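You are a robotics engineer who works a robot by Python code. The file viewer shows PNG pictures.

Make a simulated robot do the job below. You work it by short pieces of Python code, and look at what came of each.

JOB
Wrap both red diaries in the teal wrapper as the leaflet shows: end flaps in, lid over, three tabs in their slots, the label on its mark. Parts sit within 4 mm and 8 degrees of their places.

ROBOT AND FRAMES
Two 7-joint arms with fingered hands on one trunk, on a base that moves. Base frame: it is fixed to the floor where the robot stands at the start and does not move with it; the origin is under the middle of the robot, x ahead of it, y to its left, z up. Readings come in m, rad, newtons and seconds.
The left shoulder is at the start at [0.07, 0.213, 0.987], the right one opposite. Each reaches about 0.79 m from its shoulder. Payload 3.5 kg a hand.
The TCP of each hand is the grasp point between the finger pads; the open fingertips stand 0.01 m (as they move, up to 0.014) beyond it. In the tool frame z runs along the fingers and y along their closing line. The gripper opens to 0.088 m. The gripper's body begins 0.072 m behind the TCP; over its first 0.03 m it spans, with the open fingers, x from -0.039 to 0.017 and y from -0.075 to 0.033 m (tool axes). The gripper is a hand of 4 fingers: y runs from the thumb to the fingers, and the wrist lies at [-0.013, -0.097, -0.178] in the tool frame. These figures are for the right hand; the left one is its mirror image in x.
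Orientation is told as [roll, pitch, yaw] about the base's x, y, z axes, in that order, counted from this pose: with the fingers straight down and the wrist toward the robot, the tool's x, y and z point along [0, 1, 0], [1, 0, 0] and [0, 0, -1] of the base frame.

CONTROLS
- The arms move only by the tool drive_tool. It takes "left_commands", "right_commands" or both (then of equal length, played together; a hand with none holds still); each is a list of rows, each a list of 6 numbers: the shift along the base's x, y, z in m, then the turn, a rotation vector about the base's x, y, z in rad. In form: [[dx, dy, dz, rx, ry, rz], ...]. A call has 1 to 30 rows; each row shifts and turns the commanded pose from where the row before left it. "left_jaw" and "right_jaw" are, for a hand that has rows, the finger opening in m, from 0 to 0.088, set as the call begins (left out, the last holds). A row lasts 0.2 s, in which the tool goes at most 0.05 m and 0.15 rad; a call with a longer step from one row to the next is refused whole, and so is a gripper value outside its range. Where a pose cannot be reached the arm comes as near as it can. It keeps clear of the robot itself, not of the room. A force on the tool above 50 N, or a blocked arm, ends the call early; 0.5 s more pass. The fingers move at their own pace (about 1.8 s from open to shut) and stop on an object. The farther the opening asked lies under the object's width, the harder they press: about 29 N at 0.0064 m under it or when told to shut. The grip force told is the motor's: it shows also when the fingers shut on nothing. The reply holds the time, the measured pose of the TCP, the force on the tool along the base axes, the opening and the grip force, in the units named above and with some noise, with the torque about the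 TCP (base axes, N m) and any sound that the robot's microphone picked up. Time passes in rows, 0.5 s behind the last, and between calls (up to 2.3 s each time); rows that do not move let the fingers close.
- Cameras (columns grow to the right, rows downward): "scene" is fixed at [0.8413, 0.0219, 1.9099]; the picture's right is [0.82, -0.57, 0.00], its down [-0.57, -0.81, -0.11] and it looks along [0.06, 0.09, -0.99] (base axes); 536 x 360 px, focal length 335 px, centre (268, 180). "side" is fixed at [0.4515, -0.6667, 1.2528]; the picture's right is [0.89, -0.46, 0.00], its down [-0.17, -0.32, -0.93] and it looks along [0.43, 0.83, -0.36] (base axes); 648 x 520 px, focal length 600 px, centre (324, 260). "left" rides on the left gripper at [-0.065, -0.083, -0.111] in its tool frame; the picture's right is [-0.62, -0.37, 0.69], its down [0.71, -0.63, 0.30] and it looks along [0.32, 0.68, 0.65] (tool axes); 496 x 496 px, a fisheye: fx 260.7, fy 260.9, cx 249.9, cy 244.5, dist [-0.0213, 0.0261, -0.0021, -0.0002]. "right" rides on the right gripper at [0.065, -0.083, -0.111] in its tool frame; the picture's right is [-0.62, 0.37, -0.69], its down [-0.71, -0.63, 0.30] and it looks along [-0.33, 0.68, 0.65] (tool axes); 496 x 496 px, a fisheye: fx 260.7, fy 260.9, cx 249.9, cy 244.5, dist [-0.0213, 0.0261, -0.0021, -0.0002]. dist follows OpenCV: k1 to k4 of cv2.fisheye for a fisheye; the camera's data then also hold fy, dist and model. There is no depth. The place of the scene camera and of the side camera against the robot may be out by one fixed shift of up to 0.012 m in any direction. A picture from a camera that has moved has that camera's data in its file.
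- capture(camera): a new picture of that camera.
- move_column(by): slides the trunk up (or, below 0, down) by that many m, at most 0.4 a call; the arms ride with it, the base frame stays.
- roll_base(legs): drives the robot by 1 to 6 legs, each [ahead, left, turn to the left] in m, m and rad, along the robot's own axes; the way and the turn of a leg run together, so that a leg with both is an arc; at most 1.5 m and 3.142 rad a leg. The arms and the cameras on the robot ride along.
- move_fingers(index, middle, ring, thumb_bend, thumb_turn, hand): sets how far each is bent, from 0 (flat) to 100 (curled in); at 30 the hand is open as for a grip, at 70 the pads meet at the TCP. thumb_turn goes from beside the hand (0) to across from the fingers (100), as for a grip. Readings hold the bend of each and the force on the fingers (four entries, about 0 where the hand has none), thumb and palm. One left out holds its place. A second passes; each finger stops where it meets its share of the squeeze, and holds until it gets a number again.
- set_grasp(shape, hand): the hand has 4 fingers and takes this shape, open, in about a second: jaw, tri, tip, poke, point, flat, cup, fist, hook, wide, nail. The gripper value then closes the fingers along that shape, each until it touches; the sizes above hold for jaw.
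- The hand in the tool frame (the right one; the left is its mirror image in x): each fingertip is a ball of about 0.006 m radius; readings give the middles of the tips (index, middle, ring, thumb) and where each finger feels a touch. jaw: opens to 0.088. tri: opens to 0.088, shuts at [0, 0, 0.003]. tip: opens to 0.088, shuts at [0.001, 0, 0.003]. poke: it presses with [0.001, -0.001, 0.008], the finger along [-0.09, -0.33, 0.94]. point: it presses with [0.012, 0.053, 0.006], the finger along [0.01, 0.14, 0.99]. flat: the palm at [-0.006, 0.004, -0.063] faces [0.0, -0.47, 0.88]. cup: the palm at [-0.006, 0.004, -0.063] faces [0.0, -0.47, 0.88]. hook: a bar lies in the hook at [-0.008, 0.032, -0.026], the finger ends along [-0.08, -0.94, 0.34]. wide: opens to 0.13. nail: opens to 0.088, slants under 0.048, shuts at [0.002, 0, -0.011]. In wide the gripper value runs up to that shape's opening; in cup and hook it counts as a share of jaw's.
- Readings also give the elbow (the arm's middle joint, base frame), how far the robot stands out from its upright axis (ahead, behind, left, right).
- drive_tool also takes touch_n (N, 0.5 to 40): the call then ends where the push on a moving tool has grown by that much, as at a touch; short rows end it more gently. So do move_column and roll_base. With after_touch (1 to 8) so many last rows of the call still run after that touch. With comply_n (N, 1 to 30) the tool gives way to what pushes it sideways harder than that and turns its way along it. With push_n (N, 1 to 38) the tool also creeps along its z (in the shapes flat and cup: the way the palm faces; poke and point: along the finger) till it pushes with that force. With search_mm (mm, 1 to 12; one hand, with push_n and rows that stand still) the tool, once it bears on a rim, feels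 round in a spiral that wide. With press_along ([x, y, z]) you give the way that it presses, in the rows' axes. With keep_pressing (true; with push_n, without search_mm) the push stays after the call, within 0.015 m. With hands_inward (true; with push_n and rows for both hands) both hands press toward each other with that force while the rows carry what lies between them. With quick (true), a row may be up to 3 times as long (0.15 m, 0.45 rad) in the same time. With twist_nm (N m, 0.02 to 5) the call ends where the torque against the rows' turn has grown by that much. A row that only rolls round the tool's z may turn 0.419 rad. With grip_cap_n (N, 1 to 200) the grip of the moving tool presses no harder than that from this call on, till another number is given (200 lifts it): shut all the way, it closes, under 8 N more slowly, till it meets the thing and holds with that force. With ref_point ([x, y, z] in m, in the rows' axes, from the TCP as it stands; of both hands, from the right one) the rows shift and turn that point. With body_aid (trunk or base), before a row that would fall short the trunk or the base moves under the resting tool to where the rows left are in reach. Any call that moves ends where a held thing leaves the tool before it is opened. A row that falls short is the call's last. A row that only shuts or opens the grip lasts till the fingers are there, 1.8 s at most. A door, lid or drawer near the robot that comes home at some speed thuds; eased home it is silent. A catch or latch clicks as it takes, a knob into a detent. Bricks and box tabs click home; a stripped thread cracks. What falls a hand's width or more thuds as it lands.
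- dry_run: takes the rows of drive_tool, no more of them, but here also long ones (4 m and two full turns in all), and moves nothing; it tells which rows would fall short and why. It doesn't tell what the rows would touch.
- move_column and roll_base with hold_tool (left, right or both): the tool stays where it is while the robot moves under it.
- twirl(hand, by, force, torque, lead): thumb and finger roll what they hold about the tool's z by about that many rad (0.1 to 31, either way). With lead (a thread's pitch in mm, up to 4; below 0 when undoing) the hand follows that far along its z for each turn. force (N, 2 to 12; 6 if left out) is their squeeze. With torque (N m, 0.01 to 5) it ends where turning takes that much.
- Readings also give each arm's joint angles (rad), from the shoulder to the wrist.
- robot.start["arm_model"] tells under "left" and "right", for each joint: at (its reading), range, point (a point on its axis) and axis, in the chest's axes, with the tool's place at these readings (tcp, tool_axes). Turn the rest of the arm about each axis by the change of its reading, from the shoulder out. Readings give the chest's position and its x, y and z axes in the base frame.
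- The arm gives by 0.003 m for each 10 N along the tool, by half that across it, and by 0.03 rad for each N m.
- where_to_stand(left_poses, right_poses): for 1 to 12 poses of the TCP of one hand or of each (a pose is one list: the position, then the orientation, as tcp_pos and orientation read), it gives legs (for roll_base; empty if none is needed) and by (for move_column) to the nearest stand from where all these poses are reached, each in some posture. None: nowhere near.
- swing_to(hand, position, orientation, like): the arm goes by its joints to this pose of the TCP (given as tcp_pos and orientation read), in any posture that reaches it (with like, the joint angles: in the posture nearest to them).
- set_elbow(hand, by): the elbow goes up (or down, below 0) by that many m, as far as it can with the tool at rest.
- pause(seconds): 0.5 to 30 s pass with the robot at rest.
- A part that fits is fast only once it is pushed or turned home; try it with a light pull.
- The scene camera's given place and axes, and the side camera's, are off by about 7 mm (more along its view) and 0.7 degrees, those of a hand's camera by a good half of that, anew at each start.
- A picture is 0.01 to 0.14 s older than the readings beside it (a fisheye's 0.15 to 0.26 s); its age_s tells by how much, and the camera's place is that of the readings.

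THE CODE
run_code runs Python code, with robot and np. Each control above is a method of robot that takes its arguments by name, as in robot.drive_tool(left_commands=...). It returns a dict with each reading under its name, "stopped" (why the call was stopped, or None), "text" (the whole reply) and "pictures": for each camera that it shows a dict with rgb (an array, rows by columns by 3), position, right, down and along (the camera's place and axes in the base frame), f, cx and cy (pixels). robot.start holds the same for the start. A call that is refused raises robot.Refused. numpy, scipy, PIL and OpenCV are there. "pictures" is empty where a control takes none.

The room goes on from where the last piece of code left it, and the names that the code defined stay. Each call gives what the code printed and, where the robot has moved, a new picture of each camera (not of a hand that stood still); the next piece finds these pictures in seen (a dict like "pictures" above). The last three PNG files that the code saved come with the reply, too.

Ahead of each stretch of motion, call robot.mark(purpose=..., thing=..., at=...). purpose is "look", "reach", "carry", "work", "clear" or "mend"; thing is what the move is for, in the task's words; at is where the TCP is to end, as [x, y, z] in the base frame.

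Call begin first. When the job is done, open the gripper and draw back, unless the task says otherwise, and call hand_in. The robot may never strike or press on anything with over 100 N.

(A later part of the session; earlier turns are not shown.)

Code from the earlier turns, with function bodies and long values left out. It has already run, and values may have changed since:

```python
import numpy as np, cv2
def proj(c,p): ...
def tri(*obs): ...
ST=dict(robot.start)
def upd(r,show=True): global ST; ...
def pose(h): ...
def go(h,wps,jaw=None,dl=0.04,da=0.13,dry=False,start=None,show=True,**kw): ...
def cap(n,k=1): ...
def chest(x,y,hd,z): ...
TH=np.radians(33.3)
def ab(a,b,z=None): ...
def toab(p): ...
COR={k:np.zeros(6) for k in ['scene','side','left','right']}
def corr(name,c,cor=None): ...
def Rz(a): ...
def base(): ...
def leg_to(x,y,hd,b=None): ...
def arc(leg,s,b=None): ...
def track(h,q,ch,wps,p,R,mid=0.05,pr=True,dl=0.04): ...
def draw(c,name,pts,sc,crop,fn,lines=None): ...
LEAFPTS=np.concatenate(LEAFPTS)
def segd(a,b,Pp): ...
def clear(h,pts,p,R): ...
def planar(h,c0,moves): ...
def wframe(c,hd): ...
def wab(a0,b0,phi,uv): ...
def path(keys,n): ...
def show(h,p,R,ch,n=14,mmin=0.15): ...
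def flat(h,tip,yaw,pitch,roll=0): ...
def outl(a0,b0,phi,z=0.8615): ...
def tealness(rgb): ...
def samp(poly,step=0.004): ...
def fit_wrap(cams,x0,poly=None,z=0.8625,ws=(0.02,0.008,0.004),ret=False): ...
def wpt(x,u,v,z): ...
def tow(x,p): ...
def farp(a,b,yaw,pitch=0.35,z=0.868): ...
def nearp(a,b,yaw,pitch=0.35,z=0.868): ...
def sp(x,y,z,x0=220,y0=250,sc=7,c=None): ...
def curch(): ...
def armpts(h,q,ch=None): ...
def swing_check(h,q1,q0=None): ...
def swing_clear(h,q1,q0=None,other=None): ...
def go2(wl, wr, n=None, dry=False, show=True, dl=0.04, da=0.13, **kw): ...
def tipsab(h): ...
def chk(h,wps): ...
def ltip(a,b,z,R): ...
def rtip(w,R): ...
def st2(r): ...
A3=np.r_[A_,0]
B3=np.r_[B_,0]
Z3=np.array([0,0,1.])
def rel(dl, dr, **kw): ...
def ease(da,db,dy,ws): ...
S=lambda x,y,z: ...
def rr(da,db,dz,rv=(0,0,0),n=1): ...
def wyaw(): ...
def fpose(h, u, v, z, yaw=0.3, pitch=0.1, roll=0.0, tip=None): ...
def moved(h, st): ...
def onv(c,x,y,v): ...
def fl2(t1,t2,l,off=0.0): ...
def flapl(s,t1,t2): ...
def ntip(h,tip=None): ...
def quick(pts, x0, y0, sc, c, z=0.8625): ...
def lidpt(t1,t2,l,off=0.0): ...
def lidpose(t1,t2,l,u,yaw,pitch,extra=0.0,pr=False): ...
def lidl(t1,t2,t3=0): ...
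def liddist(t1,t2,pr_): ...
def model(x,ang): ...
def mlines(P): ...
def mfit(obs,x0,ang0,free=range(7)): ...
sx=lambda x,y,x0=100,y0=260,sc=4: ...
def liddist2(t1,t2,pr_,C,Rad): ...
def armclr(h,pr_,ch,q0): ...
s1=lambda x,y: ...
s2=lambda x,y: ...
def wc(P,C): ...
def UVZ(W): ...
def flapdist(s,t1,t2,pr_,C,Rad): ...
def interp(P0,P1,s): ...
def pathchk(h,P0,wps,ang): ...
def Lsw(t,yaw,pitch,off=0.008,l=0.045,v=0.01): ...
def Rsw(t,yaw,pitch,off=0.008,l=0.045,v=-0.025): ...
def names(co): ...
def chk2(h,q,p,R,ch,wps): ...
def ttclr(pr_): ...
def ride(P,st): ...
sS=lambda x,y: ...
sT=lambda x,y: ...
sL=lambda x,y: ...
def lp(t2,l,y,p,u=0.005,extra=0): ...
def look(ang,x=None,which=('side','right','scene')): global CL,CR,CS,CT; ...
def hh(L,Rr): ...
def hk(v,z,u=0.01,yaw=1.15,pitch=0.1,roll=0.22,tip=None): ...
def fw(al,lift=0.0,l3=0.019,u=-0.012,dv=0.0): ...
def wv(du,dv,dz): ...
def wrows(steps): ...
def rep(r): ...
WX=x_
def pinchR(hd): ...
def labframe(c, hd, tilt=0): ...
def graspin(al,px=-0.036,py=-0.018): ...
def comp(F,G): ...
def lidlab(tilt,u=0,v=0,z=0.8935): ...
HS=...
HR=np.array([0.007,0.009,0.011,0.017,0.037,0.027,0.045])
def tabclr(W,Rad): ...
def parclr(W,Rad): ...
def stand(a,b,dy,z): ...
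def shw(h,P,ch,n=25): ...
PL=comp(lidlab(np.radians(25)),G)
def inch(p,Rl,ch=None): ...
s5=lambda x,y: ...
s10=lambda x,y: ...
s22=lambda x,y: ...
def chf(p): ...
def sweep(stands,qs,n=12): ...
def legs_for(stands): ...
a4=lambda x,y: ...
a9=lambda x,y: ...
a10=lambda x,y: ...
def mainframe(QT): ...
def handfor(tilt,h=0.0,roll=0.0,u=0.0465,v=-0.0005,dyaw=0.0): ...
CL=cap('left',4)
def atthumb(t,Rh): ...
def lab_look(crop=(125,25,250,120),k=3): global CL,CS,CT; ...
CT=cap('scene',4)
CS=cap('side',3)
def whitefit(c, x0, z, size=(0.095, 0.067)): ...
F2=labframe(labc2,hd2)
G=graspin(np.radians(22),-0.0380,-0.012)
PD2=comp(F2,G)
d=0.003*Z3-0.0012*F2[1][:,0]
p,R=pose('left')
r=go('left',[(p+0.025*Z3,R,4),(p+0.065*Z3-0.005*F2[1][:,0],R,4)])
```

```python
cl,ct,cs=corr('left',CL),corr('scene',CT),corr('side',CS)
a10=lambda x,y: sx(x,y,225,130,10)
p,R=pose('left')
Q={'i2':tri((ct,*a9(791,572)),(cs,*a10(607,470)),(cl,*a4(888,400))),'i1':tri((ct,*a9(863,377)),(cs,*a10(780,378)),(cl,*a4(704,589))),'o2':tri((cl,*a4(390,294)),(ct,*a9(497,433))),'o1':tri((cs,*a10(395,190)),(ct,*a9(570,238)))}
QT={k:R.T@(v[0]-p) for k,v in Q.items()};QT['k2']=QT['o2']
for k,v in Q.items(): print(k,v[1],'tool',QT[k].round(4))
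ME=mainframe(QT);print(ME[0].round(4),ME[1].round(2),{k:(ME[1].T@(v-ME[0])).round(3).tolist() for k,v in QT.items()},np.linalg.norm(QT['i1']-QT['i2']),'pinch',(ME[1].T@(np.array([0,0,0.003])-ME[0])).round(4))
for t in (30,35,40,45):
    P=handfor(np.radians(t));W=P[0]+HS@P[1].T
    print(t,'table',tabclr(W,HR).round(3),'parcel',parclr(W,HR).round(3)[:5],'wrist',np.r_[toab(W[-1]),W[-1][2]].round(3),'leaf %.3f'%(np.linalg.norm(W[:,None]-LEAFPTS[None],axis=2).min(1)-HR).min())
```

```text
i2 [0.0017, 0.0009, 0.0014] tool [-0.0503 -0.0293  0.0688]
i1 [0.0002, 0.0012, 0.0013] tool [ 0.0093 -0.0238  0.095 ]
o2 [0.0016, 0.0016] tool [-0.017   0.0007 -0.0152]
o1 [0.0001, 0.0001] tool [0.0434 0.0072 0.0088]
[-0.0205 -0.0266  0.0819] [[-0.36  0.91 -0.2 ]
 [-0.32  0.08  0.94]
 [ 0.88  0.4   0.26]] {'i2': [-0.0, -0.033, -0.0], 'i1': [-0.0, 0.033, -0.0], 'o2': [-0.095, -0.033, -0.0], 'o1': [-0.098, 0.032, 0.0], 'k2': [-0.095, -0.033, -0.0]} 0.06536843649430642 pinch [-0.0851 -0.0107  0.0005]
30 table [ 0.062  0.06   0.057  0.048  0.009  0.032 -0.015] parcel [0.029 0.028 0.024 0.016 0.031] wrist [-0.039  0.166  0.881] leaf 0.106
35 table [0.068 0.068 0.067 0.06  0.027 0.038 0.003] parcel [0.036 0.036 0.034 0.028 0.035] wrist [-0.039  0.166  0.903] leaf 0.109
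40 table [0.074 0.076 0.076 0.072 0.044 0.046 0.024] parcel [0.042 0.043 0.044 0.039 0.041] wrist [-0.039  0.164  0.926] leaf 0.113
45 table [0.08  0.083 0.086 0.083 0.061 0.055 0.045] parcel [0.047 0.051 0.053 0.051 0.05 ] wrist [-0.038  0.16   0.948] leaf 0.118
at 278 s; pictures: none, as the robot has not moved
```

```python
S2=(-0.49,0.14,-0.2);chz=ST['chest position'][2];ch2=stand(*S2,chz)
TILT=np.radians(39);HOV=handfor(TILT,0.014)
Rcar=Rz(base()[2]-(TH+S2[2]))@HOV[1]
LCAR=(inch([0.42,0.16,-0.10],np.eye(3))[0],Rcar)
qs={h:np.array(ST[h+'_joint angles']) for h in('left','right')}
p,R=pose('left');LM=(p+0.02*Z3+0.10*B3,interp((p,R),LCAR,0.4)[1])
chk('left',[LM,LCAR]);qLc=track('left',qs['left'],curch(),[LM,LCAR],p,R,pr=False)[-1][0]
LALL=np.r_[HS,[[0,0.03,-0.03],[0.01,0.035,-0.06]],list(QT.values())];LALLR=np.r_[HR,[0.015,0.015],[0.003]*5]
A=toab(np.r_[base()[:2],0]);S_now=(A[0],A[1],base()[2]-TH,chz)
sweep([S_now,(-0.53,0.62,-0.5,chz),(*S2,chz)],{'left':qLc,'right':qs['right']},14)
pl,Rl,_=armpts('left',qLc,ch2);print('left at stand',np.r_[toab(pl),pl[2]].round(3),'hover',np.r_[toab(HOV[0]),HOV[0][2]].round(3))
chk2('left',qLc,pl,Rl,ch2,[HOV])
pr0,Rr0,_=armpts('right',qs['right'],ch2);print('right at stand',np.r_[toab(pr0),pr0[2]].round(3))
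RWAIT=fpose('right',0.105,0.005,0.94,1.25,0.25);RPIN=fpose('right',0.036,0.0,0.90,1.25,0.25)
RUP=(pr0+0.15*Z3-0.06*B3+0.02*A3,interp((pr0,Rr0),RWAIT,0.4)[1])
qq=chk2('right',qs['right'],pr0,Rr0,ch2,[RUP,RWAIT,RPIN]);print(ttclr(RWAIT),ttclr(RPIN))
qw=track('right',qs['right'],ch2,[RUP,RWAIT],pr0,Rr0,pr=False)[-1]
sc=np.array(cs['position']);tg=wpt(WX,0.0465,0,0.8935);LOS=np.linspace(sc,tg,40);pts=qw[2]
print('line of sight: upper arm %.3f forearm %.3f hand %.3f torso %.3f'%(segd(pts[1],pts[3],LOS),segd(pts[3],pts[5],LOS),segd(pts[5],RWAIT[0],LOS),np.linalg.norm(LOS[:,:2]-ch2[0][:2],axis=1).min()))
```

```text
now clr 0.067
 err 0.0001 [ 0.67  1.05  1.93  1.94 -0.89 -0.02 -2.25] clr 0.207 elbow [0.607 0.963 0.99 ] wrist [0.562 0.695 0.953]
 err 0.0000 [ 0.61  1.5   1.84  2.36 -0.69 -0.23 -2.12] clr 0.280 elbow [0.612 1.055 1.082] wrist [0.538 0.798 0.99 ]
[-0.271 -0.664  0.553] {'base': 0.149, 'base-shelf': 0.16, 'left leaf': 0.117, 'left table': 0.115, 'left shelf': 0.175, 'right leaf': 0.061, 'right table': 0.048, 'right shelf': 0.714}
[ 0.203 -0.439  0.3  ] {'base': 0.203, 'base-shelf': 0.44, 'left leaf': 0.03, 'left table': 0.1, 'left shelf': 0.257, 'right leaf': 0.259, 'right table': 0.137, 'right shelf': 0.924}
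left at stand [-0.046  0.213  1.019] hover [ 0.055 -0.014  0.963]
 err 0.0000 [ 0.82  0.57  1.85  1.73 -0.43  0.   -2.3 ] clr 0.073 wr-sh 0.423 elbow [-0.159  0.428  0.945]
right at stand [-0.218 -0.072  0.81 ]
 err 0.0000 [ 2.88  0.4  -0.29  2.32 -0.39 -0.57 -1.64] clr 0.391 wr-sh 0.287 elbow [-0.395 -0.222  1.37 ]
 err 0.0001 [ 2.01  0.29  0.17  0.82 -0.36 -1.25 -1.43] clr 0.404 wr-sh 0.560 elbow [-0.218 -0.214  1.213]
 err 0.0001 [ 2.05  0.18  0.14  1.06 -0.35 -1.01 -1.38] clr 0.327 wr-sh 0.534 elbow [-0.209 -0.183  1.227]
(np.float64(0.03), np.int64(7)) (np.float64(0.057), np.int64(9))
line of sight: upper arm 0.076 forearm 0.093 hand 0.123 torso 0.439
at 278 s; pictures: none, as the robot has not moved
```

```python
for S2,MIDS in [((-0.48,0.03,-0.05),(-0.58,0.58,-0.55)),((-0.47,0.05,-0.15),(-0.58,0.58,-0.6)),((-0.47,0.0,0.05),(-0.58,0.58,-0.5))]:
    print('==',S2);ch2=stand(*S2,chz);Rcar=Rz(base()[2]-(TH+S2[2]))@HOV[1];LCAR=(inch([0.42,0.14,-0.11],np.eye(3))[0],Rcar)
    LM=(p+0.02*Z3+0.10*B3,interp((p,R),LCAR,0.4)[1]);o=track('left',qs['left'],curch(),[LM,LCAR],p,R,pr=False);qLc=o[-1][0];print(qLc.round(2),max(x[1] for x in o).round(4))
    sweep([S_now,(*MIDS,chz),(*S2,chz)],{'left':qLc,'right':qs['right']},14)
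    pl,Rl,_=armpts('left',qLc,ch2);chk2('left',qLc,pl,Rl,ch2,[HOV])
    pr0,Rr0,_=armpts('right',qs['right'],ch2);RUP=(pr0+0.13*Z3-0.03*B3+0.07*A3,interp((pr0,Rr0),RWAIT,0.4)[1]);print(np.r_[toab(pl),pl[2]].round(3),np.r_[toab(pr0),pr0[2]].round(3))
    chk2('right',qs['right'],pr0,Rr0,ch2,[RUP,RWAIT,RPIN])
    pts=track('right',qs['right'],ch2,[RUP,RWAIT],pr0,Rr0,pr=False)[-1][2]
    print('line of sight: upper arm %.3f forearm %.3f hand %.3f torso %.3f'%(segd(pts[1],pts[3],LOS),segd(pts[3],pts[5],LOS),segd(pts[5],RWAIT[0],LOS),np.linalg.norm(LOS[:,:2]-ch2[0][:2],axis=1).min()))
```

```text
== (-0.48, 0.03, -0.05)
[ 0.67  1.42  1.84  2.26 -0.58 -0.36 -2.06] 0.0001
[-0.26  -0.733  0.503] {'base': 0.141, 'base-shelf': 0.16, 'left leaf': 0.074, 'left table': 0.091, 'left shelf': 0.211, 'right leaf': 0.06, 'right table': 0.039, 'right shelf': 0.714}
[ 0.261 -0.501  0.5  ] {'base': 0.193, 'base-shelf': 0.48, 'left leaf': 0.082, 'left table': 0.09, 'left shelf': 0.326, 'right leaf': 0.33, 'right table': 0.108, 'right shelf': 0.976}
 err 0.0000 [ 0.84  0.71  1.83  1.79 -0.37 -0.17 -2.19] clr 0.097 wr-sh 0.412 elbow [-0.208  0.401  0.962]
[-0.053  0.149  1.009] [-0.179 -0.139  0.81 ]
 err 0.0000 [ 2.71  0.39 -0.13  2.22 -0.38 -0.46 -1.51] clr 0.397 wr-sh 0.313 elbow [-0.288 -0.309  1.352]
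 err 0.0001 [ 2.3   0.26  0.03  1.37 -0.33 -0.91 -1.35] clr 0.404 wr-sh 0.490 elbow [-0.196 -0.273  1.287]
 err 0.0000 [ 2.25  0.15  0.12  1.45 -0.29 -0.75 -1.29] clr 0.327 wr-sh 0.477 elbow [-0.179 -0.239  1.278]
line of sight: upper arm 0.043 forearm 0.164 hand 0.123 torso 0.335
== (-0.47, 0.05, -0.15)
[ 0.63  1.43  1.83  2.33 -0.64 -0.24 -2.14] 0.0001
[-0.241 -0.738  0.453] {'base': 0.136, 'base-shelf': 0.16, 'left leaf': 0.059, 'left table': 0.09, 'left shelf': 0.217, 'right leaf': 0.059, 'right table': 0.034, 'right shelf': 0.714}
[ 0.299 -0.457  0.45 ] {'base': 0.183, 'base-shelf': 0.48, 'left leaf': 0.08, 'left table': 0.09, 'left shelf': 0.342, 'right leaf': 0.346, 'right table': 0.11, 'right shelf': 0.987}
 err 0.0000 [ 0.78  0.8   1.84  1.89 -0.44 -0.09 -2.24] clr 0.083 wr-sh 0.388 elbow [-0.18   0.416  0.964]
[-0.033  0.126  1.009] [-0.187 -0.148  0.81 ]
 err 0.0000 [ 2.69  0.38 -0.1   2.2  -0.38 -0.47 -1.52] clr 0.409 wr-sh 0.317 elbow [-0.308 -0.303  1.351]
 err 0.0001 [ 2.24  0.2   0.1   1.28 -0.33 -0.97 -1.36] clr 0.404 wr-sh 0.505 elbow [-0.202 -0.264  1.275]
 err 0.0000 [ 2.2   0.09  0.17  1.37 -0.3  -0.8  -1.3 ] clr 0.327 wr-sh 0.490 elbow [-0.187 -0.231  1.269]
line of sight: upper arm 0.051 forearm 0.150 hand 0.123 torso 0.349
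== (-0.47, 0.0, 0.05)
[ 0.71  1.41  1.85  2.19 -0.53 -0.47 -1.98] 0.0001
[-0.279 -0.728  0.553] {'base': 0.145, 'base-shelf': 0.16, 'left leaf': 0.09, 'left table': 0.096, 'left shelf': 0.205, 'right leaf': 0.06, 'right table': 0.044, 'right shelf': 0.714}
[ 0.24  -0.548  0.55 ] {'base': 0.183, 'base-shelf': 0.48, 'left leaf': 0.08, 'left table': 0.09, 'left shelf': 0.312, 'right leaf': 0.315, 'right table': 0.09, 'right shelf': 0.964}
 err 0.0000 [ 0.87  0.67  1.82  1.76 -0.32 -0.23 -2.17] clr 0.106 wr-sh 0.419 elbow [-0.227  0.387  0.963]
[-0.057  0.161  1.009] [-0.154 -0.138  0.81 ]
 err 0.0000 [ 2.72  0.4  -0.16  2.23 -0.38 -0.44 -1.5 ] clr 0.390 wr-sh 0.309 elbow [-0.251 -0.322  1.353]
 err 0.0000 [ 2.42  0.29 -0.05  1.57 -0.31 -0.81 -1.35] clr 0.404 wr-sh 0.456 elbow [-0.181 -0.286  1.312]
 err 0.0000 [ 2.34  0.19  0.06  1.63 -0.27 -0.64 -1.27] clr 0.327 wr-sh 0.445 elbow [-0.16  -0.252  1.299]
line of sight: upper arm 0.030 forearm 0.194 hand 0.123 torso 0.303
at 278 s; pictures: none, as the robot has not moved
```

```python
import inspect
CL,CT,CS=cap('left',2),cap('scene',2),cap('side',2)
from PIL import Image
Image.fromarray(CL['rgb']).resize((992,992)).save('/tmp/a_left.png')
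Image.fromarray(CT['rgb']).resize((1340,900)).save('/tmp/a_scene.png')
Image.fromarray(CS['rgb']).resize((1296,1040)).save('/tmp/a_side.png')
print(base(),pose('left'),pose('right'))
print(legs_for([MIDS,S2]))
print({k:v for k,v in ST.items() if k!='text'})
```

```text
, 0.0893, -0.0163], [-0.0277, 0.0826, -0.0197], [0.034, 0.0472, -0.0393]], 'right_joint angles': [2.208, 0.599, -0.131, 2.358, -0.513, -0.03, -1.955], 'right_elbow': [0.3139, 0.1784, 1.24], 'trunk travel left (down, up)': [-0.682, 0.158], 'robot x, y, heading': [0.2405, 0.6449, -0.472], 'stands out': [0.665, 0.265, 0.407, 0.455], 'chest position': [0.2427, 0.6438, 1.1174], 'chest axes': [[0.8884, -0.4591, -0.0029], [0.4591, 0.8884, 0.0004], [0.0024, -0.0017, 1.0]], 'pictures': {'scene': {'position': array([0.8413, 0.0219, 1.9099]), 'right': array([ 0.8182, -0.5749,  0.    ]), 'down': array([-0.5716, -0.8136, -0.1064]), 'along': array([ 0.0612,  0.0871, -0.9943]), 'f': 334.7, 'cx': 268.0, 'cy': 180.0, 'age_s': 0.112, 'rgb': array([[[ 40,  34,  27],
        [ 43,  37,  29],
        [ 41,  35,  28],
        ...,
        [ 38,  45,  46],
        [ 38,  45,  46],
        [ 35,  42,  43]],

       [[ 40,  34,  27],
        [ 40,  34,  27],
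        [ 42,  36,  29],
        ...,
        [ 38,  45,  46],
        [ 36,  43,  44],
        [ 36,  43,  43]],

       [[ 40,  34,  27],
        [ 42,  36,  29],
        [ 41,  34,  27],
        ...,
        [ 38,  46,  47],
        [ 35,  42,  44],
        [ 38,  46,  46]],

       ...,

       [[181, 201, 191],
        [180, 200, 190],
        [179, 199, 189],
        ...,
        [189, 156, 114],
        [187, 154, 112],
        [190, 158, 115]],

       [[184, 203, 194],
        [182, 202, 192],
        [181, 200, 190],
        ...,
        [188, 156, 114],
        [188, 155, 113],
        [192, 159, 117]],

       [[185, 205, 196],
        [183, 202, 192],
        [182, 201, 191],
        ...,
        [186, 155, 112],
        [188, 156, 114],
        [193, 161, 118]]], shape=(360, 536, 3), dtype=uint8)}, 'right': {'position': array([ 0.3681, -0.1596,  1.2209]), 'right': array([ 0.3688, -0.6202,  0.6923]), 'down': array([-0.6303, -0.7142, -0.3041]), 'along': array([ 0.6831, -0.3243, -0.6544]), 'f': 260.7, 'cx': 249.9, 'cy': 244.5, 'fy': 260.9, 'dist': array([-0.0213,  0.0261, -0.0021, -0.0002]), 'model': 'fisheye', 'age_s': 0.181, 'rgb': array([[[0, 0, 0],
        [1, 0, 0],
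        [0, 0, 0],
        ...,
        [0, 0, 0],
        [0, 0, 0],
        [1, 0, 0]],

       [[1, 0, 0],
        [1, 0, 1],
        [0, 0, 0],
        ...,
        [0, 0, 0],
        [1, 1, 1],
        [0, 0, 0]],

       [[0, 0, 0],
        [0, 0, 0],
        [1, 0, 1],
        ...,
        [0, 0, 0],
        [0, 0, 0],
        [2, 1, 1]],

       ...,

       [[0, 0, 0],
        [0, 0, 0],
        [0, 0, 0],
        ...,
        [0, 0, 0],
        [0, 0, 0],
        [1, 0, 1]],

       [[1, 0, 1],
        [1, 0, 0],
        [0, 0, 0],
        ...,
        [0, 0, 0],
        [0, 0, 0],
        [0, 0, 0]],

       [[0, 0, 0],
        [1, 0, 0],
        [0, 0, 0],
        ...,
        [0, 0, 0],
        [0, 0, 0],
        [0, 0, 1]]], shape=(496, 496, 3), dtype=uint8)}, 'left': {'position': array([0.3198, 0.4564, 1.1637]), 'right': array([-0.3688, -0.6209, -0.6917]), 'down': array([-0.6315,  0.7134, -0.3037]), 'along': array([ 0.6821,  0.3249, -0.6552]), 'f': 260.7, 'cx': 249.9, 'cy': 244.5, 'fy': 260.9, 'dist': array([-0.0213,  0.0261, -0.0021, -0.0002]), 'model': 'fisheye', 'age_s': 0.211, 'rgb': array([[[1, 1, 1],
        [0, 1, 1],
        [0, 1, 0],
        ...,
        [0, 0, 0],
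        [0, 0, 0],
        [0, 0, 0]],

       [[0, 0, 0],
        [0, 1, 1],
        [0, 0, 0],
        ...,
        [0, 0, 0],
        [0, 0, 0],
        [0, 1, 0]],

       [[1, 2, 1],
        [0, 1, 0],
        [0, 0, 0],
        ...,
        [0, 0, 0],
        [0, 0, 0],
        [0, 0, 0]],

       ...,

       [[1, 1, 0],
        [0, 0, 0],
        [0, 0, 0],
        ...,
        [0, 0, 0],
        [0, 1, 1],
        [0, 0, 2]],

       [[0, 0, 0],
        [1, 0, 1],
        [0, 0, 0],
        ...,
        [1, 0, 0],
        [0, 0, 0],
        [2, 2, 3]],

       [[0, 1, 2],
        [0, 0, 1],
        [0, 0, 1],
        ...,
        [0, 0, 0],
        [1, 0, 0],
        [1, 0, 0]]], shape=(496, 496, 3), dtype=uint8)}, 'side': {'position': array([ 0.4515, -0.6667,  1.2528]), 'right': array([ 0.8859, -0.4639,  0.    ]), 'down': array([-0.1679, -0.3205, -0.9322]), 'along': array([ 0.4325,  0.8258, -0.3618]), 'f': 600.3, 'cx': 324.0, 'cy': 260.0, 'age_s': 0.092, 'rgb': array([[[169, 163, 144],
        [169, 164, 144],
        [168, 164, 143],
        ...,
        [ 86,  80,  69],
        [ 94,  89,  79],
        [ 42,  41,  32]],

       [[168, 164, 144],
        [169, 164, 144],
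        [167, 162, 141],
        ...,
        [ 89,  81,  69],
        [100,  92,  78],
        [ 43,  35,  18]],

       [[168, 164, 144],
        [169, 164, 143],
        [168, 163, 142],
        ...,
        [ 91,  83,  70],
        [102,  92,  75],
        [ 51,  38,  14]],

       ...,

       [[ 56,  37,  21],
        [ 45,  25,   7],
        [ 94,  70,  51],
        ...,
        [ 33,  21,   7],
        [ 36,  23,   9],
        [ 37,  25,  10]],

       [[125, 100,  80],
        [ 67,  44,  27],
        [ 50,  28,  11],
        ...,
        [ 35,  23,   8],
        [ 40,  29,  13],
        [ 40,  29,  13]],

       [[117,  85,  62],
        [121,  92,  71],
        [115,  90,  73],
        ...,
        [ 33,  24,   8],
        [ 38,  28,  12],
        [ 39,  27,  12]]], shape=(520, 648, 3), dtype=uint8)}}, 'arm_model': {'left': {'at': [2.84593, 0.26948, -1.23377, 1.35822, -1.18857, -0.69604, -0.08884], 'range': [[-1.15192, 2.96706], [-0.40143, 2.56563], [-2.56563, 2.56563], [0.03491, 2.51327], [-1.46608, 1.46608], [-2.00713, 2.00713], [-3.00197, 3.00197]], 'point': [[0.068, 0.1448, 0.0004], [0.068, 0.2123, 0.0004], [0.0927, 0.2358, 0.0821], [0.1574, 0.317, 0.263], [0.2296, 0.5285, 0.2616], [0.2999, 0.5326, 0.2453], [0.3332, 0.5326, 0.2015]], 'axis': [[0.0, -1.0, -0.0006], [-0.9572, -0.0002, 0.2895], [-0.279, -0.2657, -0.9228], [-0.9288, 0.3186, 0.1891], [0.2213, 0.0677, 0.9729], [0.0708, -0.9961, 0.0532], [-0.6045, -0.0004, 0.7966]], 'slides': [False, False, False, False, False, False, False], 'tcp': [0.3974, 0.5201, 0.0678], 'tool_axes': [[-0.0001, 1.0, 0.0004], [1.0, 0.0001, 0.0034], [0.0034, 0.0004, -1.0]]}, 'right': {'at': [2.96322, 0.57875, 0.90111, 1.65771, 1.31179, -0.58381, -0.62465], 'range': [[-1.15192, 2.96706], [-0.40143, 2.56563], [-2.56563, 2.56563],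 [0.03491, 2.51327], [-1.46608, 1.46608], [-2.00713, 2.00713], [-3.00197, 3.00197]], 'point': [[0.068, -0.146, 0.0002], [0.068, -0.2135, 0.0002], [0.081, -0.262, 0.0731], [0.1312, -0.3561, 0.2523], [0.2858, -0.2149, 0.3303], [0.348, -0.2382, 0.3017], [0.3813, -0.2382, 0.2579]], 'axis': [[0.0, -1.0, -0.0006], [0.9845, 0.0001, -0.1754], [0.1469, -0.5475, 0.8238], [-0.7123, 0.5193, 0.4722], [-0.2059, 0.4885, -0.8479], [-0.4662, -0.8108, -0.3539], [0.6044, 0.0002, -0.7967]], 'slides': [False, False, False, False, False, False, False], 'tcp': [0.4455, -0.2255, 0.1242], 'tool_axes': [[0.0003, 1.0, 0.0006], [1.0, -0.0003, 0.0032], [0.0032, 0.0006, -1.0]]}}, "left joints allow a turn about the tool's z of": [3.142, -2.094], 'cut short': 'leg 1', "right joints allow a turn about the tool's z of": [0.524, -1.92], 'left_mean force': [0.13, 0.03, -0.08], 'right_mean force': [-0.2, 0.13, -0.1], 'right_touch': [[0.0068, 0.0384, 0.0032], None, None, None], 'stopped in row 4 (right hand)': "the force on the tool changed by as much as was asked; the commanded pose now lies on the row's line, as far along as the tool got", 'taken': '', 'stopped in row 1 (right hand)': 'the held thing left the tool; the commanded pose is now the measured one', 'left_touch': [[-0.0009, 0.0006, 0.003], None, None, [-0.0006, 0.0006, 0.0026]], 'left_still pressing with': 7, 'right_still pressing with': 6, 'stopped in row 14 (right hand)': 'the held thing left the tool; the commanded pose is now the measured one', 'stopped in row 2 (right hand)': 'the held thing left the tool; the commanded pose is now the measured one', 'heard': 'click, click, click'}
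at 278 s; pictures: a_left.png, a_scene.png, a_side.png
```

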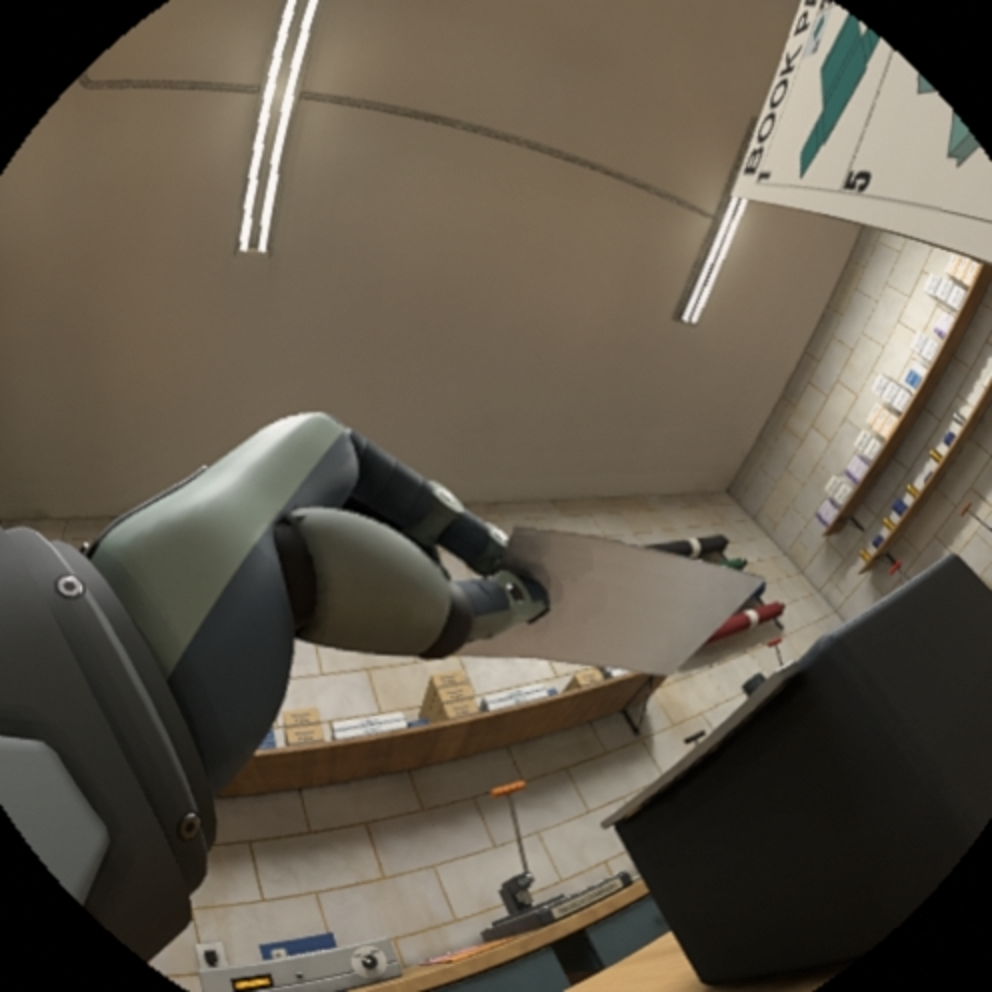

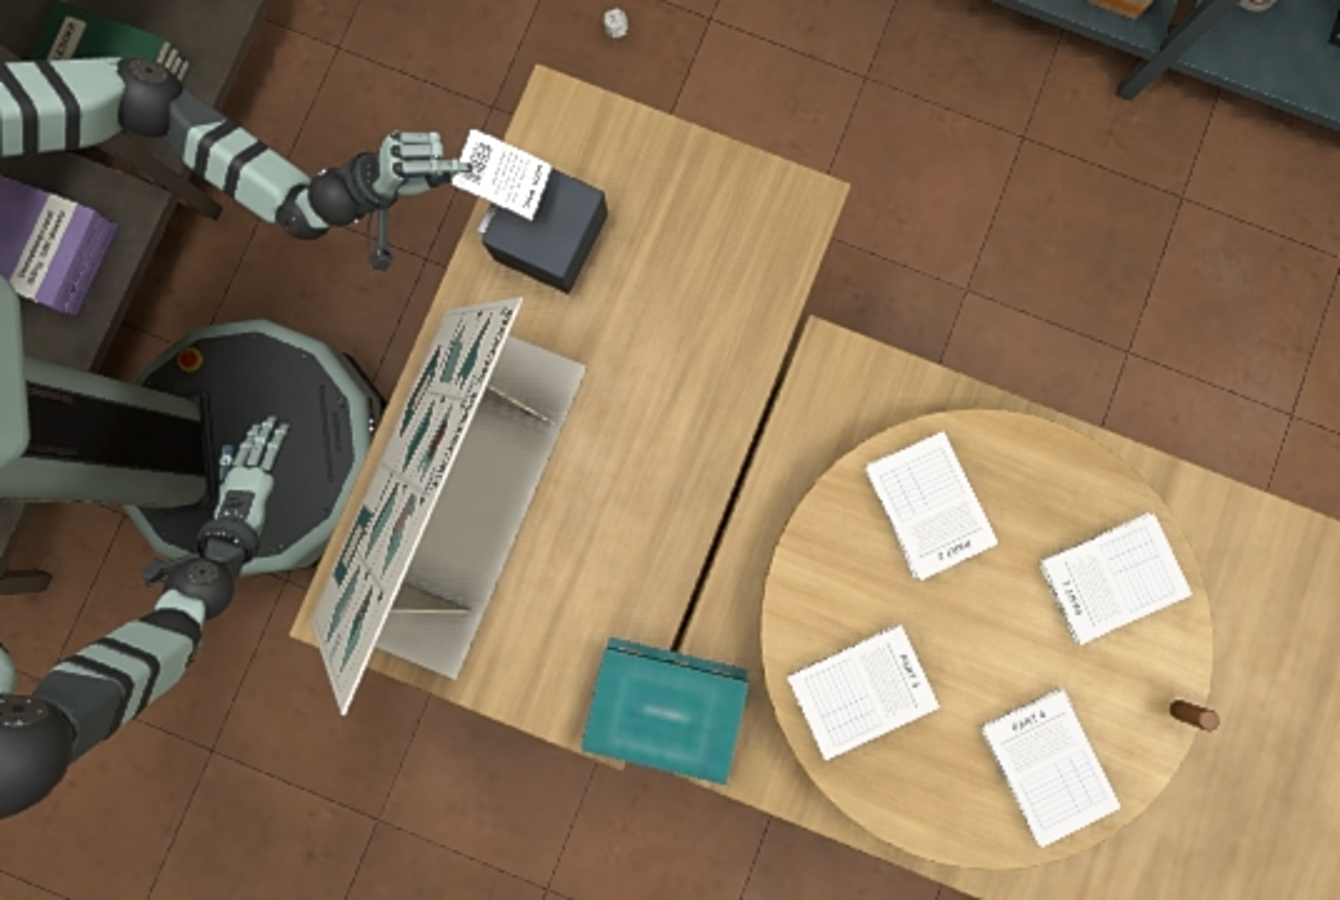

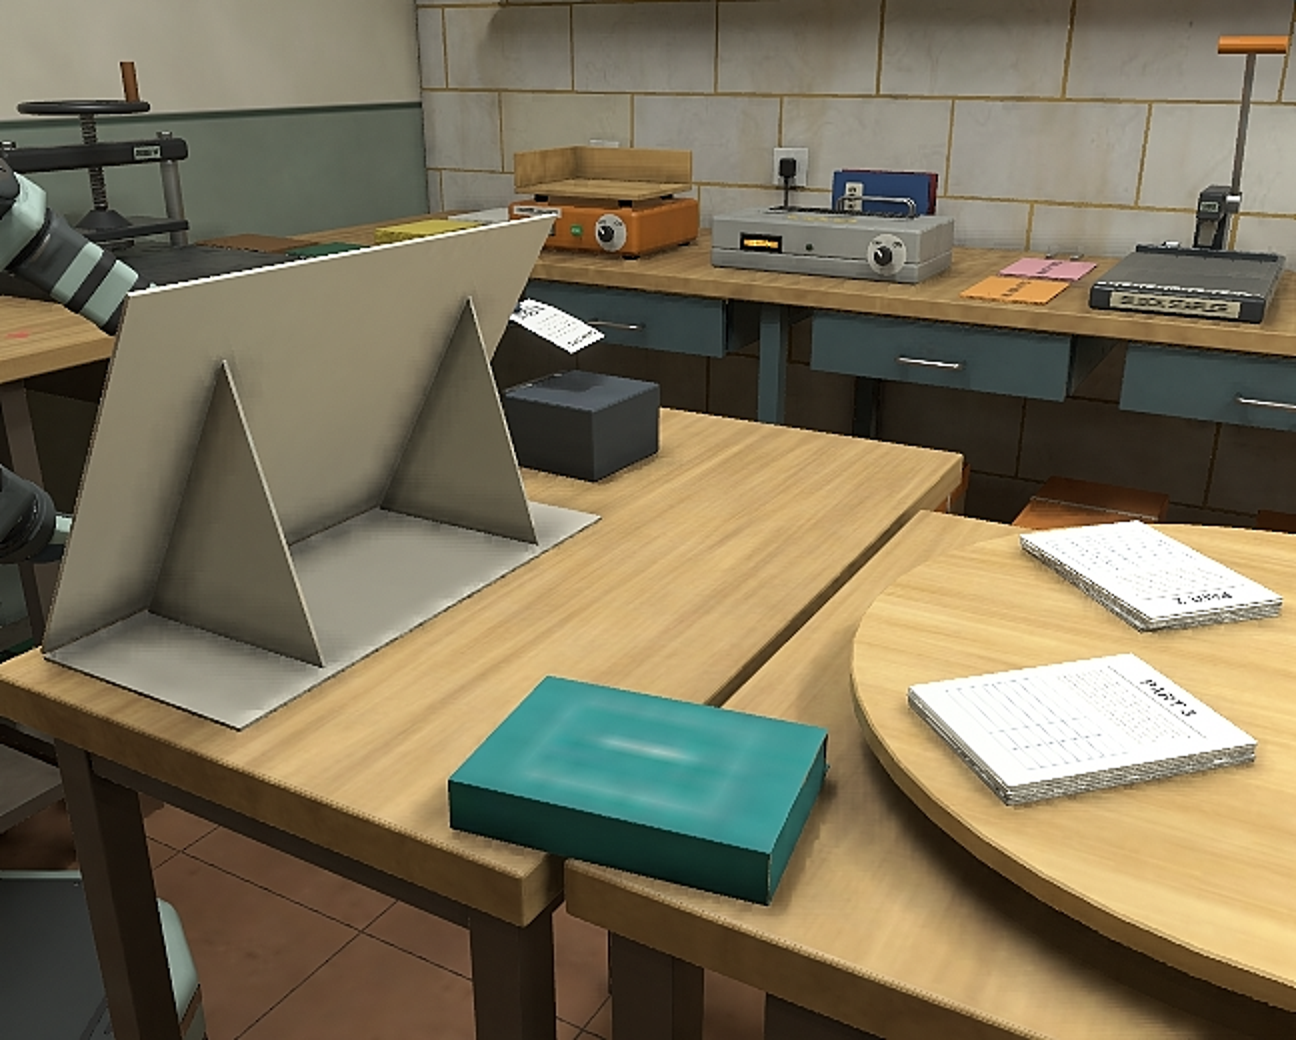

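```python
print(base(),pose('left')[0],pose('right')[0])
print(legs_for([MIDS,S2]))
go('left',[LM,LCAR],dry=True)
print(ST['left_joint angles'],ST['right_joint angles'],chz)
print(toab(np.r_[base()[:2],0]),base()[2]-TH)
```

```text
[ 0.2405  0.6449 -0.472 ] [0.8889 0.4781 1.0029] [0.4475 0.3666 0.81  ]
[[-0.2789390051942112, -0.727960476367577, 0.5531946409141116], [0.2396380796199737, -0.5477163332799768, 0.55]]
9 every row is in reach
left fingertips at the last pose, as now bent (base frame): [[0.679, 0.569, 1.011], [0.685, 0.617, 1.021], [0.698, 0.625, 1.023], [0.681, 0.573, 1.003]]
[0.719, 0.501, 1.969, 1.447, -1.068, -0.035, -2.47] [2.208, 0.599, -0.131, 2.358, -0.513, -0.03, -1.955] 1.1174
[0.1202 0.8996] -1.0531946409141115
at 278 s; pictures: scene, side
```

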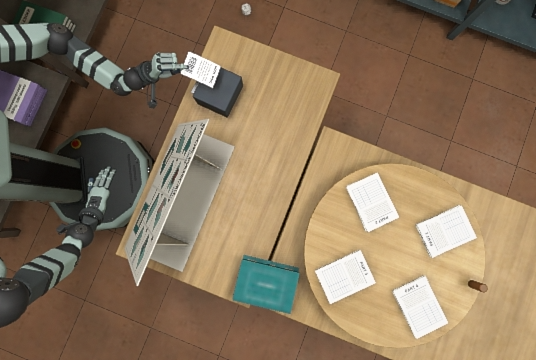

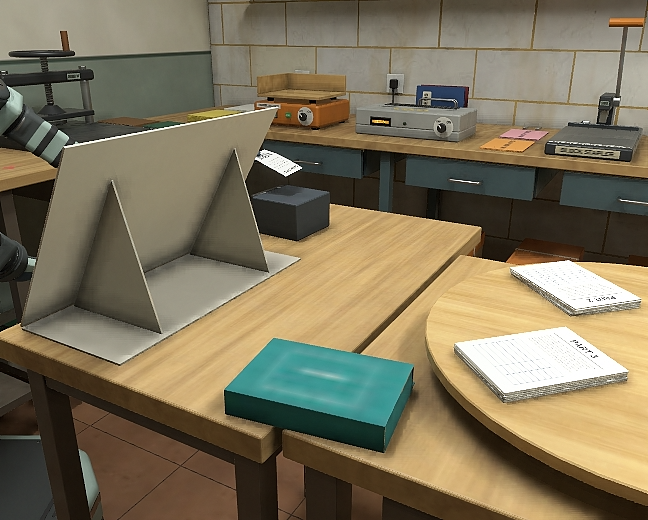

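```python
ql=np.array(ST['left_joint angles']);qr=np.array(ST['right_joint angles'])
p,R=pose('left');o=track('left',ql,curch(),[LM,LCAR],p,R)
qlc=o[-1][0]
S0=(0.1202,0.8996,-1.0532,chz)
for mids in [MIDS,(-0.58,0.62,-0.5),(-0.6,0.66,-0.55)]:
    print(mids)
    sweep([S0,tuple(mids)+(chz,),tuple(S2)+(chz,)],{'left':qlc,'right':qr},n=30)
LP=np.array(list(QT.values()));print(QT.keys())
def labsweep(stands,q):
    for s0,s1 in zip(stands[:-1],stands[1:]):
        b0=np.r_[ab(s0[0],s0[1])[:2],TH+s0[2]];b1=np.r_[ab(s1[0],s1[1])[:2],TH+s1[2]];leg=leg_to(*b1,b=b0);m=[]
        for s in np.linspace(0,1,40):
            bb=arc(leg,s,b0);ch=chest(bb[0],bb[1],bb[2],chz);p,R,_=armpts('left',q,ch);W=p+LP@R.T
            m.append(np.linalg.norm(W[:,None]-LEAFPTS[None],axis=2).min())
        print('label-leaf',np.round(min(m),3),np.argmin(m))
labsweep([S0,MIDS,S2],qlc)
```

```text
err 0.000 marg 0.46 [ 0.69  1.08  1.93  1.88 -0.83 -0.13 -2.14] elbow [0.61 0.97] 1.0
  err 0.000 marg 0.32 [ 0.71  1.41  1.85  2.19 -0.53 -0.47 -1.98] elbow [0.62 1.03] 1.07
(-0.58, 0.58, -0.5)
[-0.279 -0.728  0.553] {'base': 0.145, 'base-shelf': 0.16, 'left leaf': 0.089, 'left table': 0.095, 'left shelf': 0.205, 'right leaf': 0.059, 'right table': 0.044, 'right shelf': 0.714}
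[ 0.24  -0.548  0.55 ] {'base': 0.183, 'base-shelf': 0.48, 'left leaf': 0.08, 'left table': 0.09, 'left shelf': 0.312, 'right leaf': 0.315, 'right table': 0.09, 'right shelf': 0.964}
(-0.58, 0.62, -0.5)
[-0.307 -0.699  0.553] {'base': 0.158, 'base-shelf': 0.16, 'left leaf': 0.114, 'left table': 0.108, 'left shelf': 0.191, 'right leaf': 0.062, 'right table': 0.054, 'right shelf': 0.714}
[ 0.249 -0.587  0.55 ] {'base': 0.183, 'base-shelf': 0.44, 'left leaf': 0.077, 'left table': 0.09, 'left shelf': 0.272, 'right leaf': 0.308, 'right table': 0.09, 'right shelf': 0.924}
(-0.6, 0.66, -0.55)
[-0.332 -0.691  0.503] {'base': 0.169, 'base-shelf': 0.16, 'left leaf': 0.129, 'left table': 0.119, 'left shelf': 0.186, 'right leaf': 0.065, 'right table': 0.059, 'right shelf': 0.714}
[ 0.294 -0.617  0.6  ] {'base': 0.183, 'base-shelf': 0.4, 'left leaf': 0.087, 'left table': 0.09, 'left shelf': 0.249, 'right leaf': 0.334, 'right table': 0.09, 'right shelf': 0.896}
dict_keys(['i2', 'i1', 'o2', 'o1', 'k2'])
label-leaf 0.092 31
label-leaf 0.083 24
at 278 s; pictures: none, as the robot has not moved
```

```python
MIDS=(-0.595,0.65,-0.54)
TILT=np.radians(39);HOV=handfor(TILT,0.014)
robot.mark(purpose='carry',thing='label',at=[float(x) for x in HOV[0]])
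r=go('left',[LM,LCAR])
if not r['stopped']:
    r=upd(robot.roll_base(legs=legs_for([MIDS,S2])))
print(base(),toab(np.r_[base()[:2],0]),base()[2]-TH)
print(ST['left_joint angles'],ST['right_joint angles'])
```

```text
t 280.7 stopped: None
  L [0.6796 0.5758 1.006 ] [ 0.196 -1.206 -1.71 ] F [0.6, -0.1, 0.0] w 0.0 g 3.2 ff [2.5, 0.0, 0.1, 0.1, 2.9, 0.0]
  R [0.4481 0.368  0.8102] [ 0.005 -0.148  0.879] F [-0.7, -0.4, 0.1] w 0.0001 g 0.0 ff [0.0, 0.0, 0.1, 0.1, 0.1, 0.1]
   ["left joints allow a turn about the tool's z of: [1.047, -0.873]"]
t 288.6 stopped: None
  L [ 0.4966 -0.0711  1.0072] [ 0.196 -1.207 -0.615] F [0.1, 0.0, 0.3] w 0.0 g 3.4 ff [2.6, 0.0, 0.0, 0.1, 2.8, 0.0]
  R [ 0.5755 -0.3749  0.8083] [ 0.006 -0.146  1.974] F [-0.2, -0.1, 0.4] w 0.0001 g 0.1 ff [0.1, 0.0, 0.0, 0.0, 0.0, 0.0]
[ 0.2331 -0.4342  0.622 ] [-0.4785  0.0018] 0.04080535908588834
[0.766, 1.405, 1.787, 2.197, -0.543, -0.466, -1.988] [2.206, 0.599, -0.129, 2.353, -0.513, -0.033, -1.953]
at 289 s; pictures: scene, right, left, side
```

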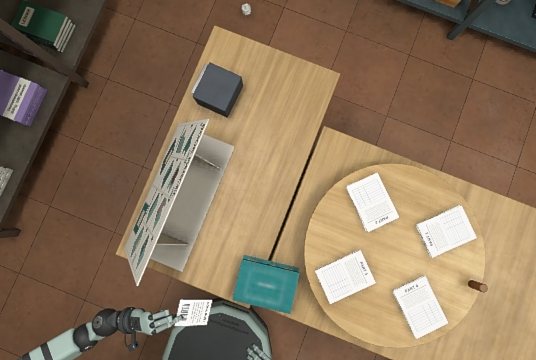

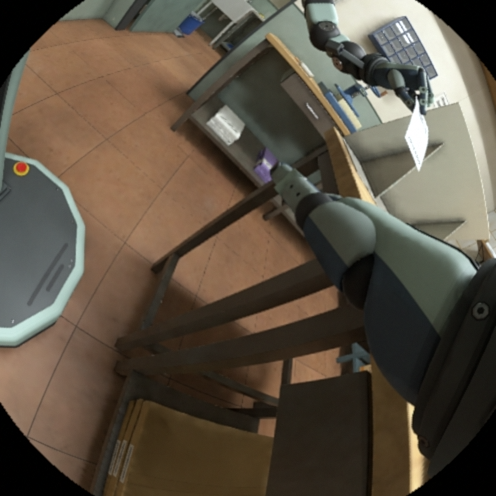

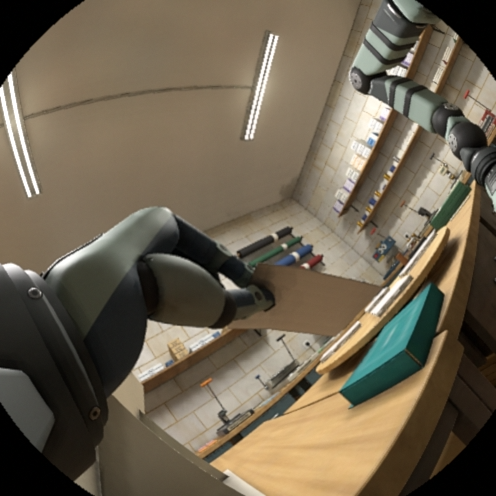

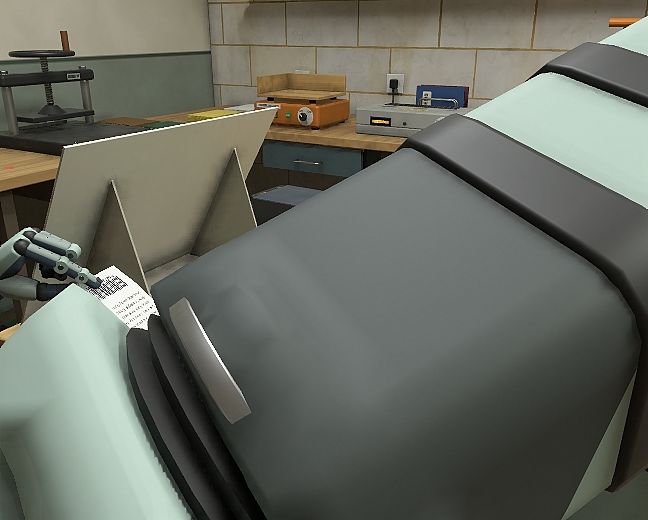

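```python
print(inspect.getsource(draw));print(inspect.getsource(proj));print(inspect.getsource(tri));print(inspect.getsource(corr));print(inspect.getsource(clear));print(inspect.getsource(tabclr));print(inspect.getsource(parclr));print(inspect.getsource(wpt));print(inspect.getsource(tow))
CL,CT,CR=cap('left',3),cap('scene',3),cap('right',3)
p,R=pose('left');W={k:p+R@v for k,v in QT.items()}
print(COR)
for n,c in(('left',CL),('scene',CT),('right',CR)):
    print(n,{k:np.round(proj(corr(c,n),np.array([v]))[0],1).tolist() for k,v in W.items()})
```

```text
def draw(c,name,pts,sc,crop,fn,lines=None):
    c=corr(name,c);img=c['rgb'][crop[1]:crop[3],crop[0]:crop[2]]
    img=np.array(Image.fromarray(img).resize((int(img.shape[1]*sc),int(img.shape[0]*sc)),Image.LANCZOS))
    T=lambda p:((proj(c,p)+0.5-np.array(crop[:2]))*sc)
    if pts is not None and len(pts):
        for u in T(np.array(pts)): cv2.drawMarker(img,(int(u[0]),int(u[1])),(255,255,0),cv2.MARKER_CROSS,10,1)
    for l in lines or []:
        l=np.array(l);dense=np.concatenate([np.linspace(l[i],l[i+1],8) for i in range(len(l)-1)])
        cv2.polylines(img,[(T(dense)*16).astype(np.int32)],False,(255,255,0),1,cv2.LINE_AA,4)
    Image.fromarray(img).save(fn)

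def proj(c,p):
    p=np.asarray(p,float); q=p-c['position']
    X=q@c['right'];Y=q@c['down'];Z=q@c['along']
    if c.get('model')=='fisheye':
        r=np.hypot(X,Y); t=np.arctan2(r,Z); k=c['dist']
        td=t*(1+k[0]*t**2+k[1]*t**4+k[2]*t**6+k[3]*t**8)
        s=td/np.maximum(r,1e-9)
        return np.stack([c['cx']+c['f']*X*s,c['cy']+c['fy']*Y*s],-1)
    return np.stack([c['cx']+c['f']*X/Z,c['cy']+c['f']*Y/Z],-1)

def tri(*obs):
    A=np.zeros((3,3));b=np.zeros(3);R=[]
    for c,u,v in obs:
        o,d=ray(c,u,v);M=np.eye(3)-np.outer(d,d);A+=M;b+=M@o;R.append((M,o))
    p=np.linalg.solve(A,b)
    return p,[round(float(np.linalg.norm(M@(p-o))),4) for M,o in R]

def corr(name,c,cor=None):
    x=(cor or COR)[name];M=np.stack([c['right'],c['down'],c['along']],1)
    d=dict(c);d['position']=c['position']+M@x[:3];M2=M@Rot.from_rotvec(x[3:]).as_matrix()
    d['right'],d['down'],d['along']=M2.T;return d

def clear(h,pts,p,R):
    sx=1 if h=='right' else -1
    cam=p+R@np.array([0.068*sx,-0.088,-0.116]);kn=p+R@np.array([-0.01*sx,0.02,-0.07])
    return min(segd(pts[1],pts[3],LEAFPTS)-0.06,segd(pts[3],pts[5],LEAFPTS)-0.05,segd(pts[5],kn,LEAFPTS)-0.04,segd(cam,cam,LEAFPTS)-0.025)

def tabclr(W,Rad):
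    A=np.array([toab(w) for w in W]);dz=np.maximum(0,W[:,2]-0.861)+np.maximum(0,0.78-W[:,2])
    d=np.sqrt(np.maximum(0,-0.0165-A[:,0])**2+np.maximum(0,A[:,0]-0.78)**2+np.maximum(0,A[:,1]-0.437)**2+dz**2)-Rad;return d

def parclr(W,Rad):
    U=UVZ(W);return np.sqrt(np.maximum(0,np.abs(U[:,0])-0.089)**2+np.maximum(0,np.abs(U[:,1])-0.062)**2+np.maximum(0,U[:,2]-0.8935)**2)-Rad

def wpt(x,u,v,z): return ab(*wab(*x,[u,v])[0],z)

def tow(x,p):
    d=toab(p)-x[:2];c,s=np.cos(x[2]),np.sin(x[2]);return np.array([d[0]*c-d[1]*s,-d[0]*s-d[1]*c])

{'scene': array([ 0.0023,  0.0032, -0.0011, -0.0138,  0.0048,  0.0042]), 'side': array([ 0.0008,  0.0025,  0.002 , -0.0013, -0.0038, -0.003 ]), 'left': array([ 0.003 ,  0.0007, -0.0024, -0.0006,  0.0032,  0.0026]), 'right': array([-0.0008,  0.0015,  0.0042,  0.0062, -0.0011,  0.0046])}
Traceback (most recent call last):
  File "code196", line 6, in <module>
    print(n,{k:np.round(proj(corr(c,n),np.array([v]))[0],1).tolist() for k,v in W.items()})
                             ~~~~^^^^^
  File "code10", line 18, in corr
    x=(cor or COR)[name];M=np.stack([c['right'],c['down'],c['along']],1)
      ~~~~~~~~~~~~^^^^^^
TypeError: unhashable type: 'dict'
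at 289 s; pictures: none, as the robot has not moved
```

```python
p,R=pose('left');W={k:p+R@v for k,v in QT.items()}
for n,c in(('left',CL),('scene',CT),('right',CR)):
    print(n,{k:np.round(proj(corr(n,c),np.array([v]))[0],1).tolist() for k,v in W.items()})
PTS=[W[k] for k in('i1','i2','o1','o2')]+[p]
draw(CL,'left',PTS,4,(180,220,420,400),'/tmp/a_left.png')
draw(CT,'scene',PTS,10,(140,280,240,345),'/tmp/a_scene.png')
draw(CR,'right',PTS,8,(365,55,470,185),'/tmp/a_right.png')
```

```text
left {'i2': [383.4, 288.7], 'i1': [334.5, 336.8], 'o2': [253.9, 263.3], 'o1': [220.0, 324.3], 'k2': [253.9, 263.3]}
scene {'i2': [205.8, 323.0], 'i1': [211.5, 299.3], 'o2': [173.7, 324.2], 'o1': [179.2, 299.0], 'k2': [173.7, 324.2]}
right {'i2': [403.7, 137.0], 'i1': [418.6, 171.7], 'o2': [415.0, 95.5], 'o1': [429.1, 127.7], 'k2': [415.0, 95.5]}
at 289 s; pictures: a_left.png, a_scene.png, a_right.png
```

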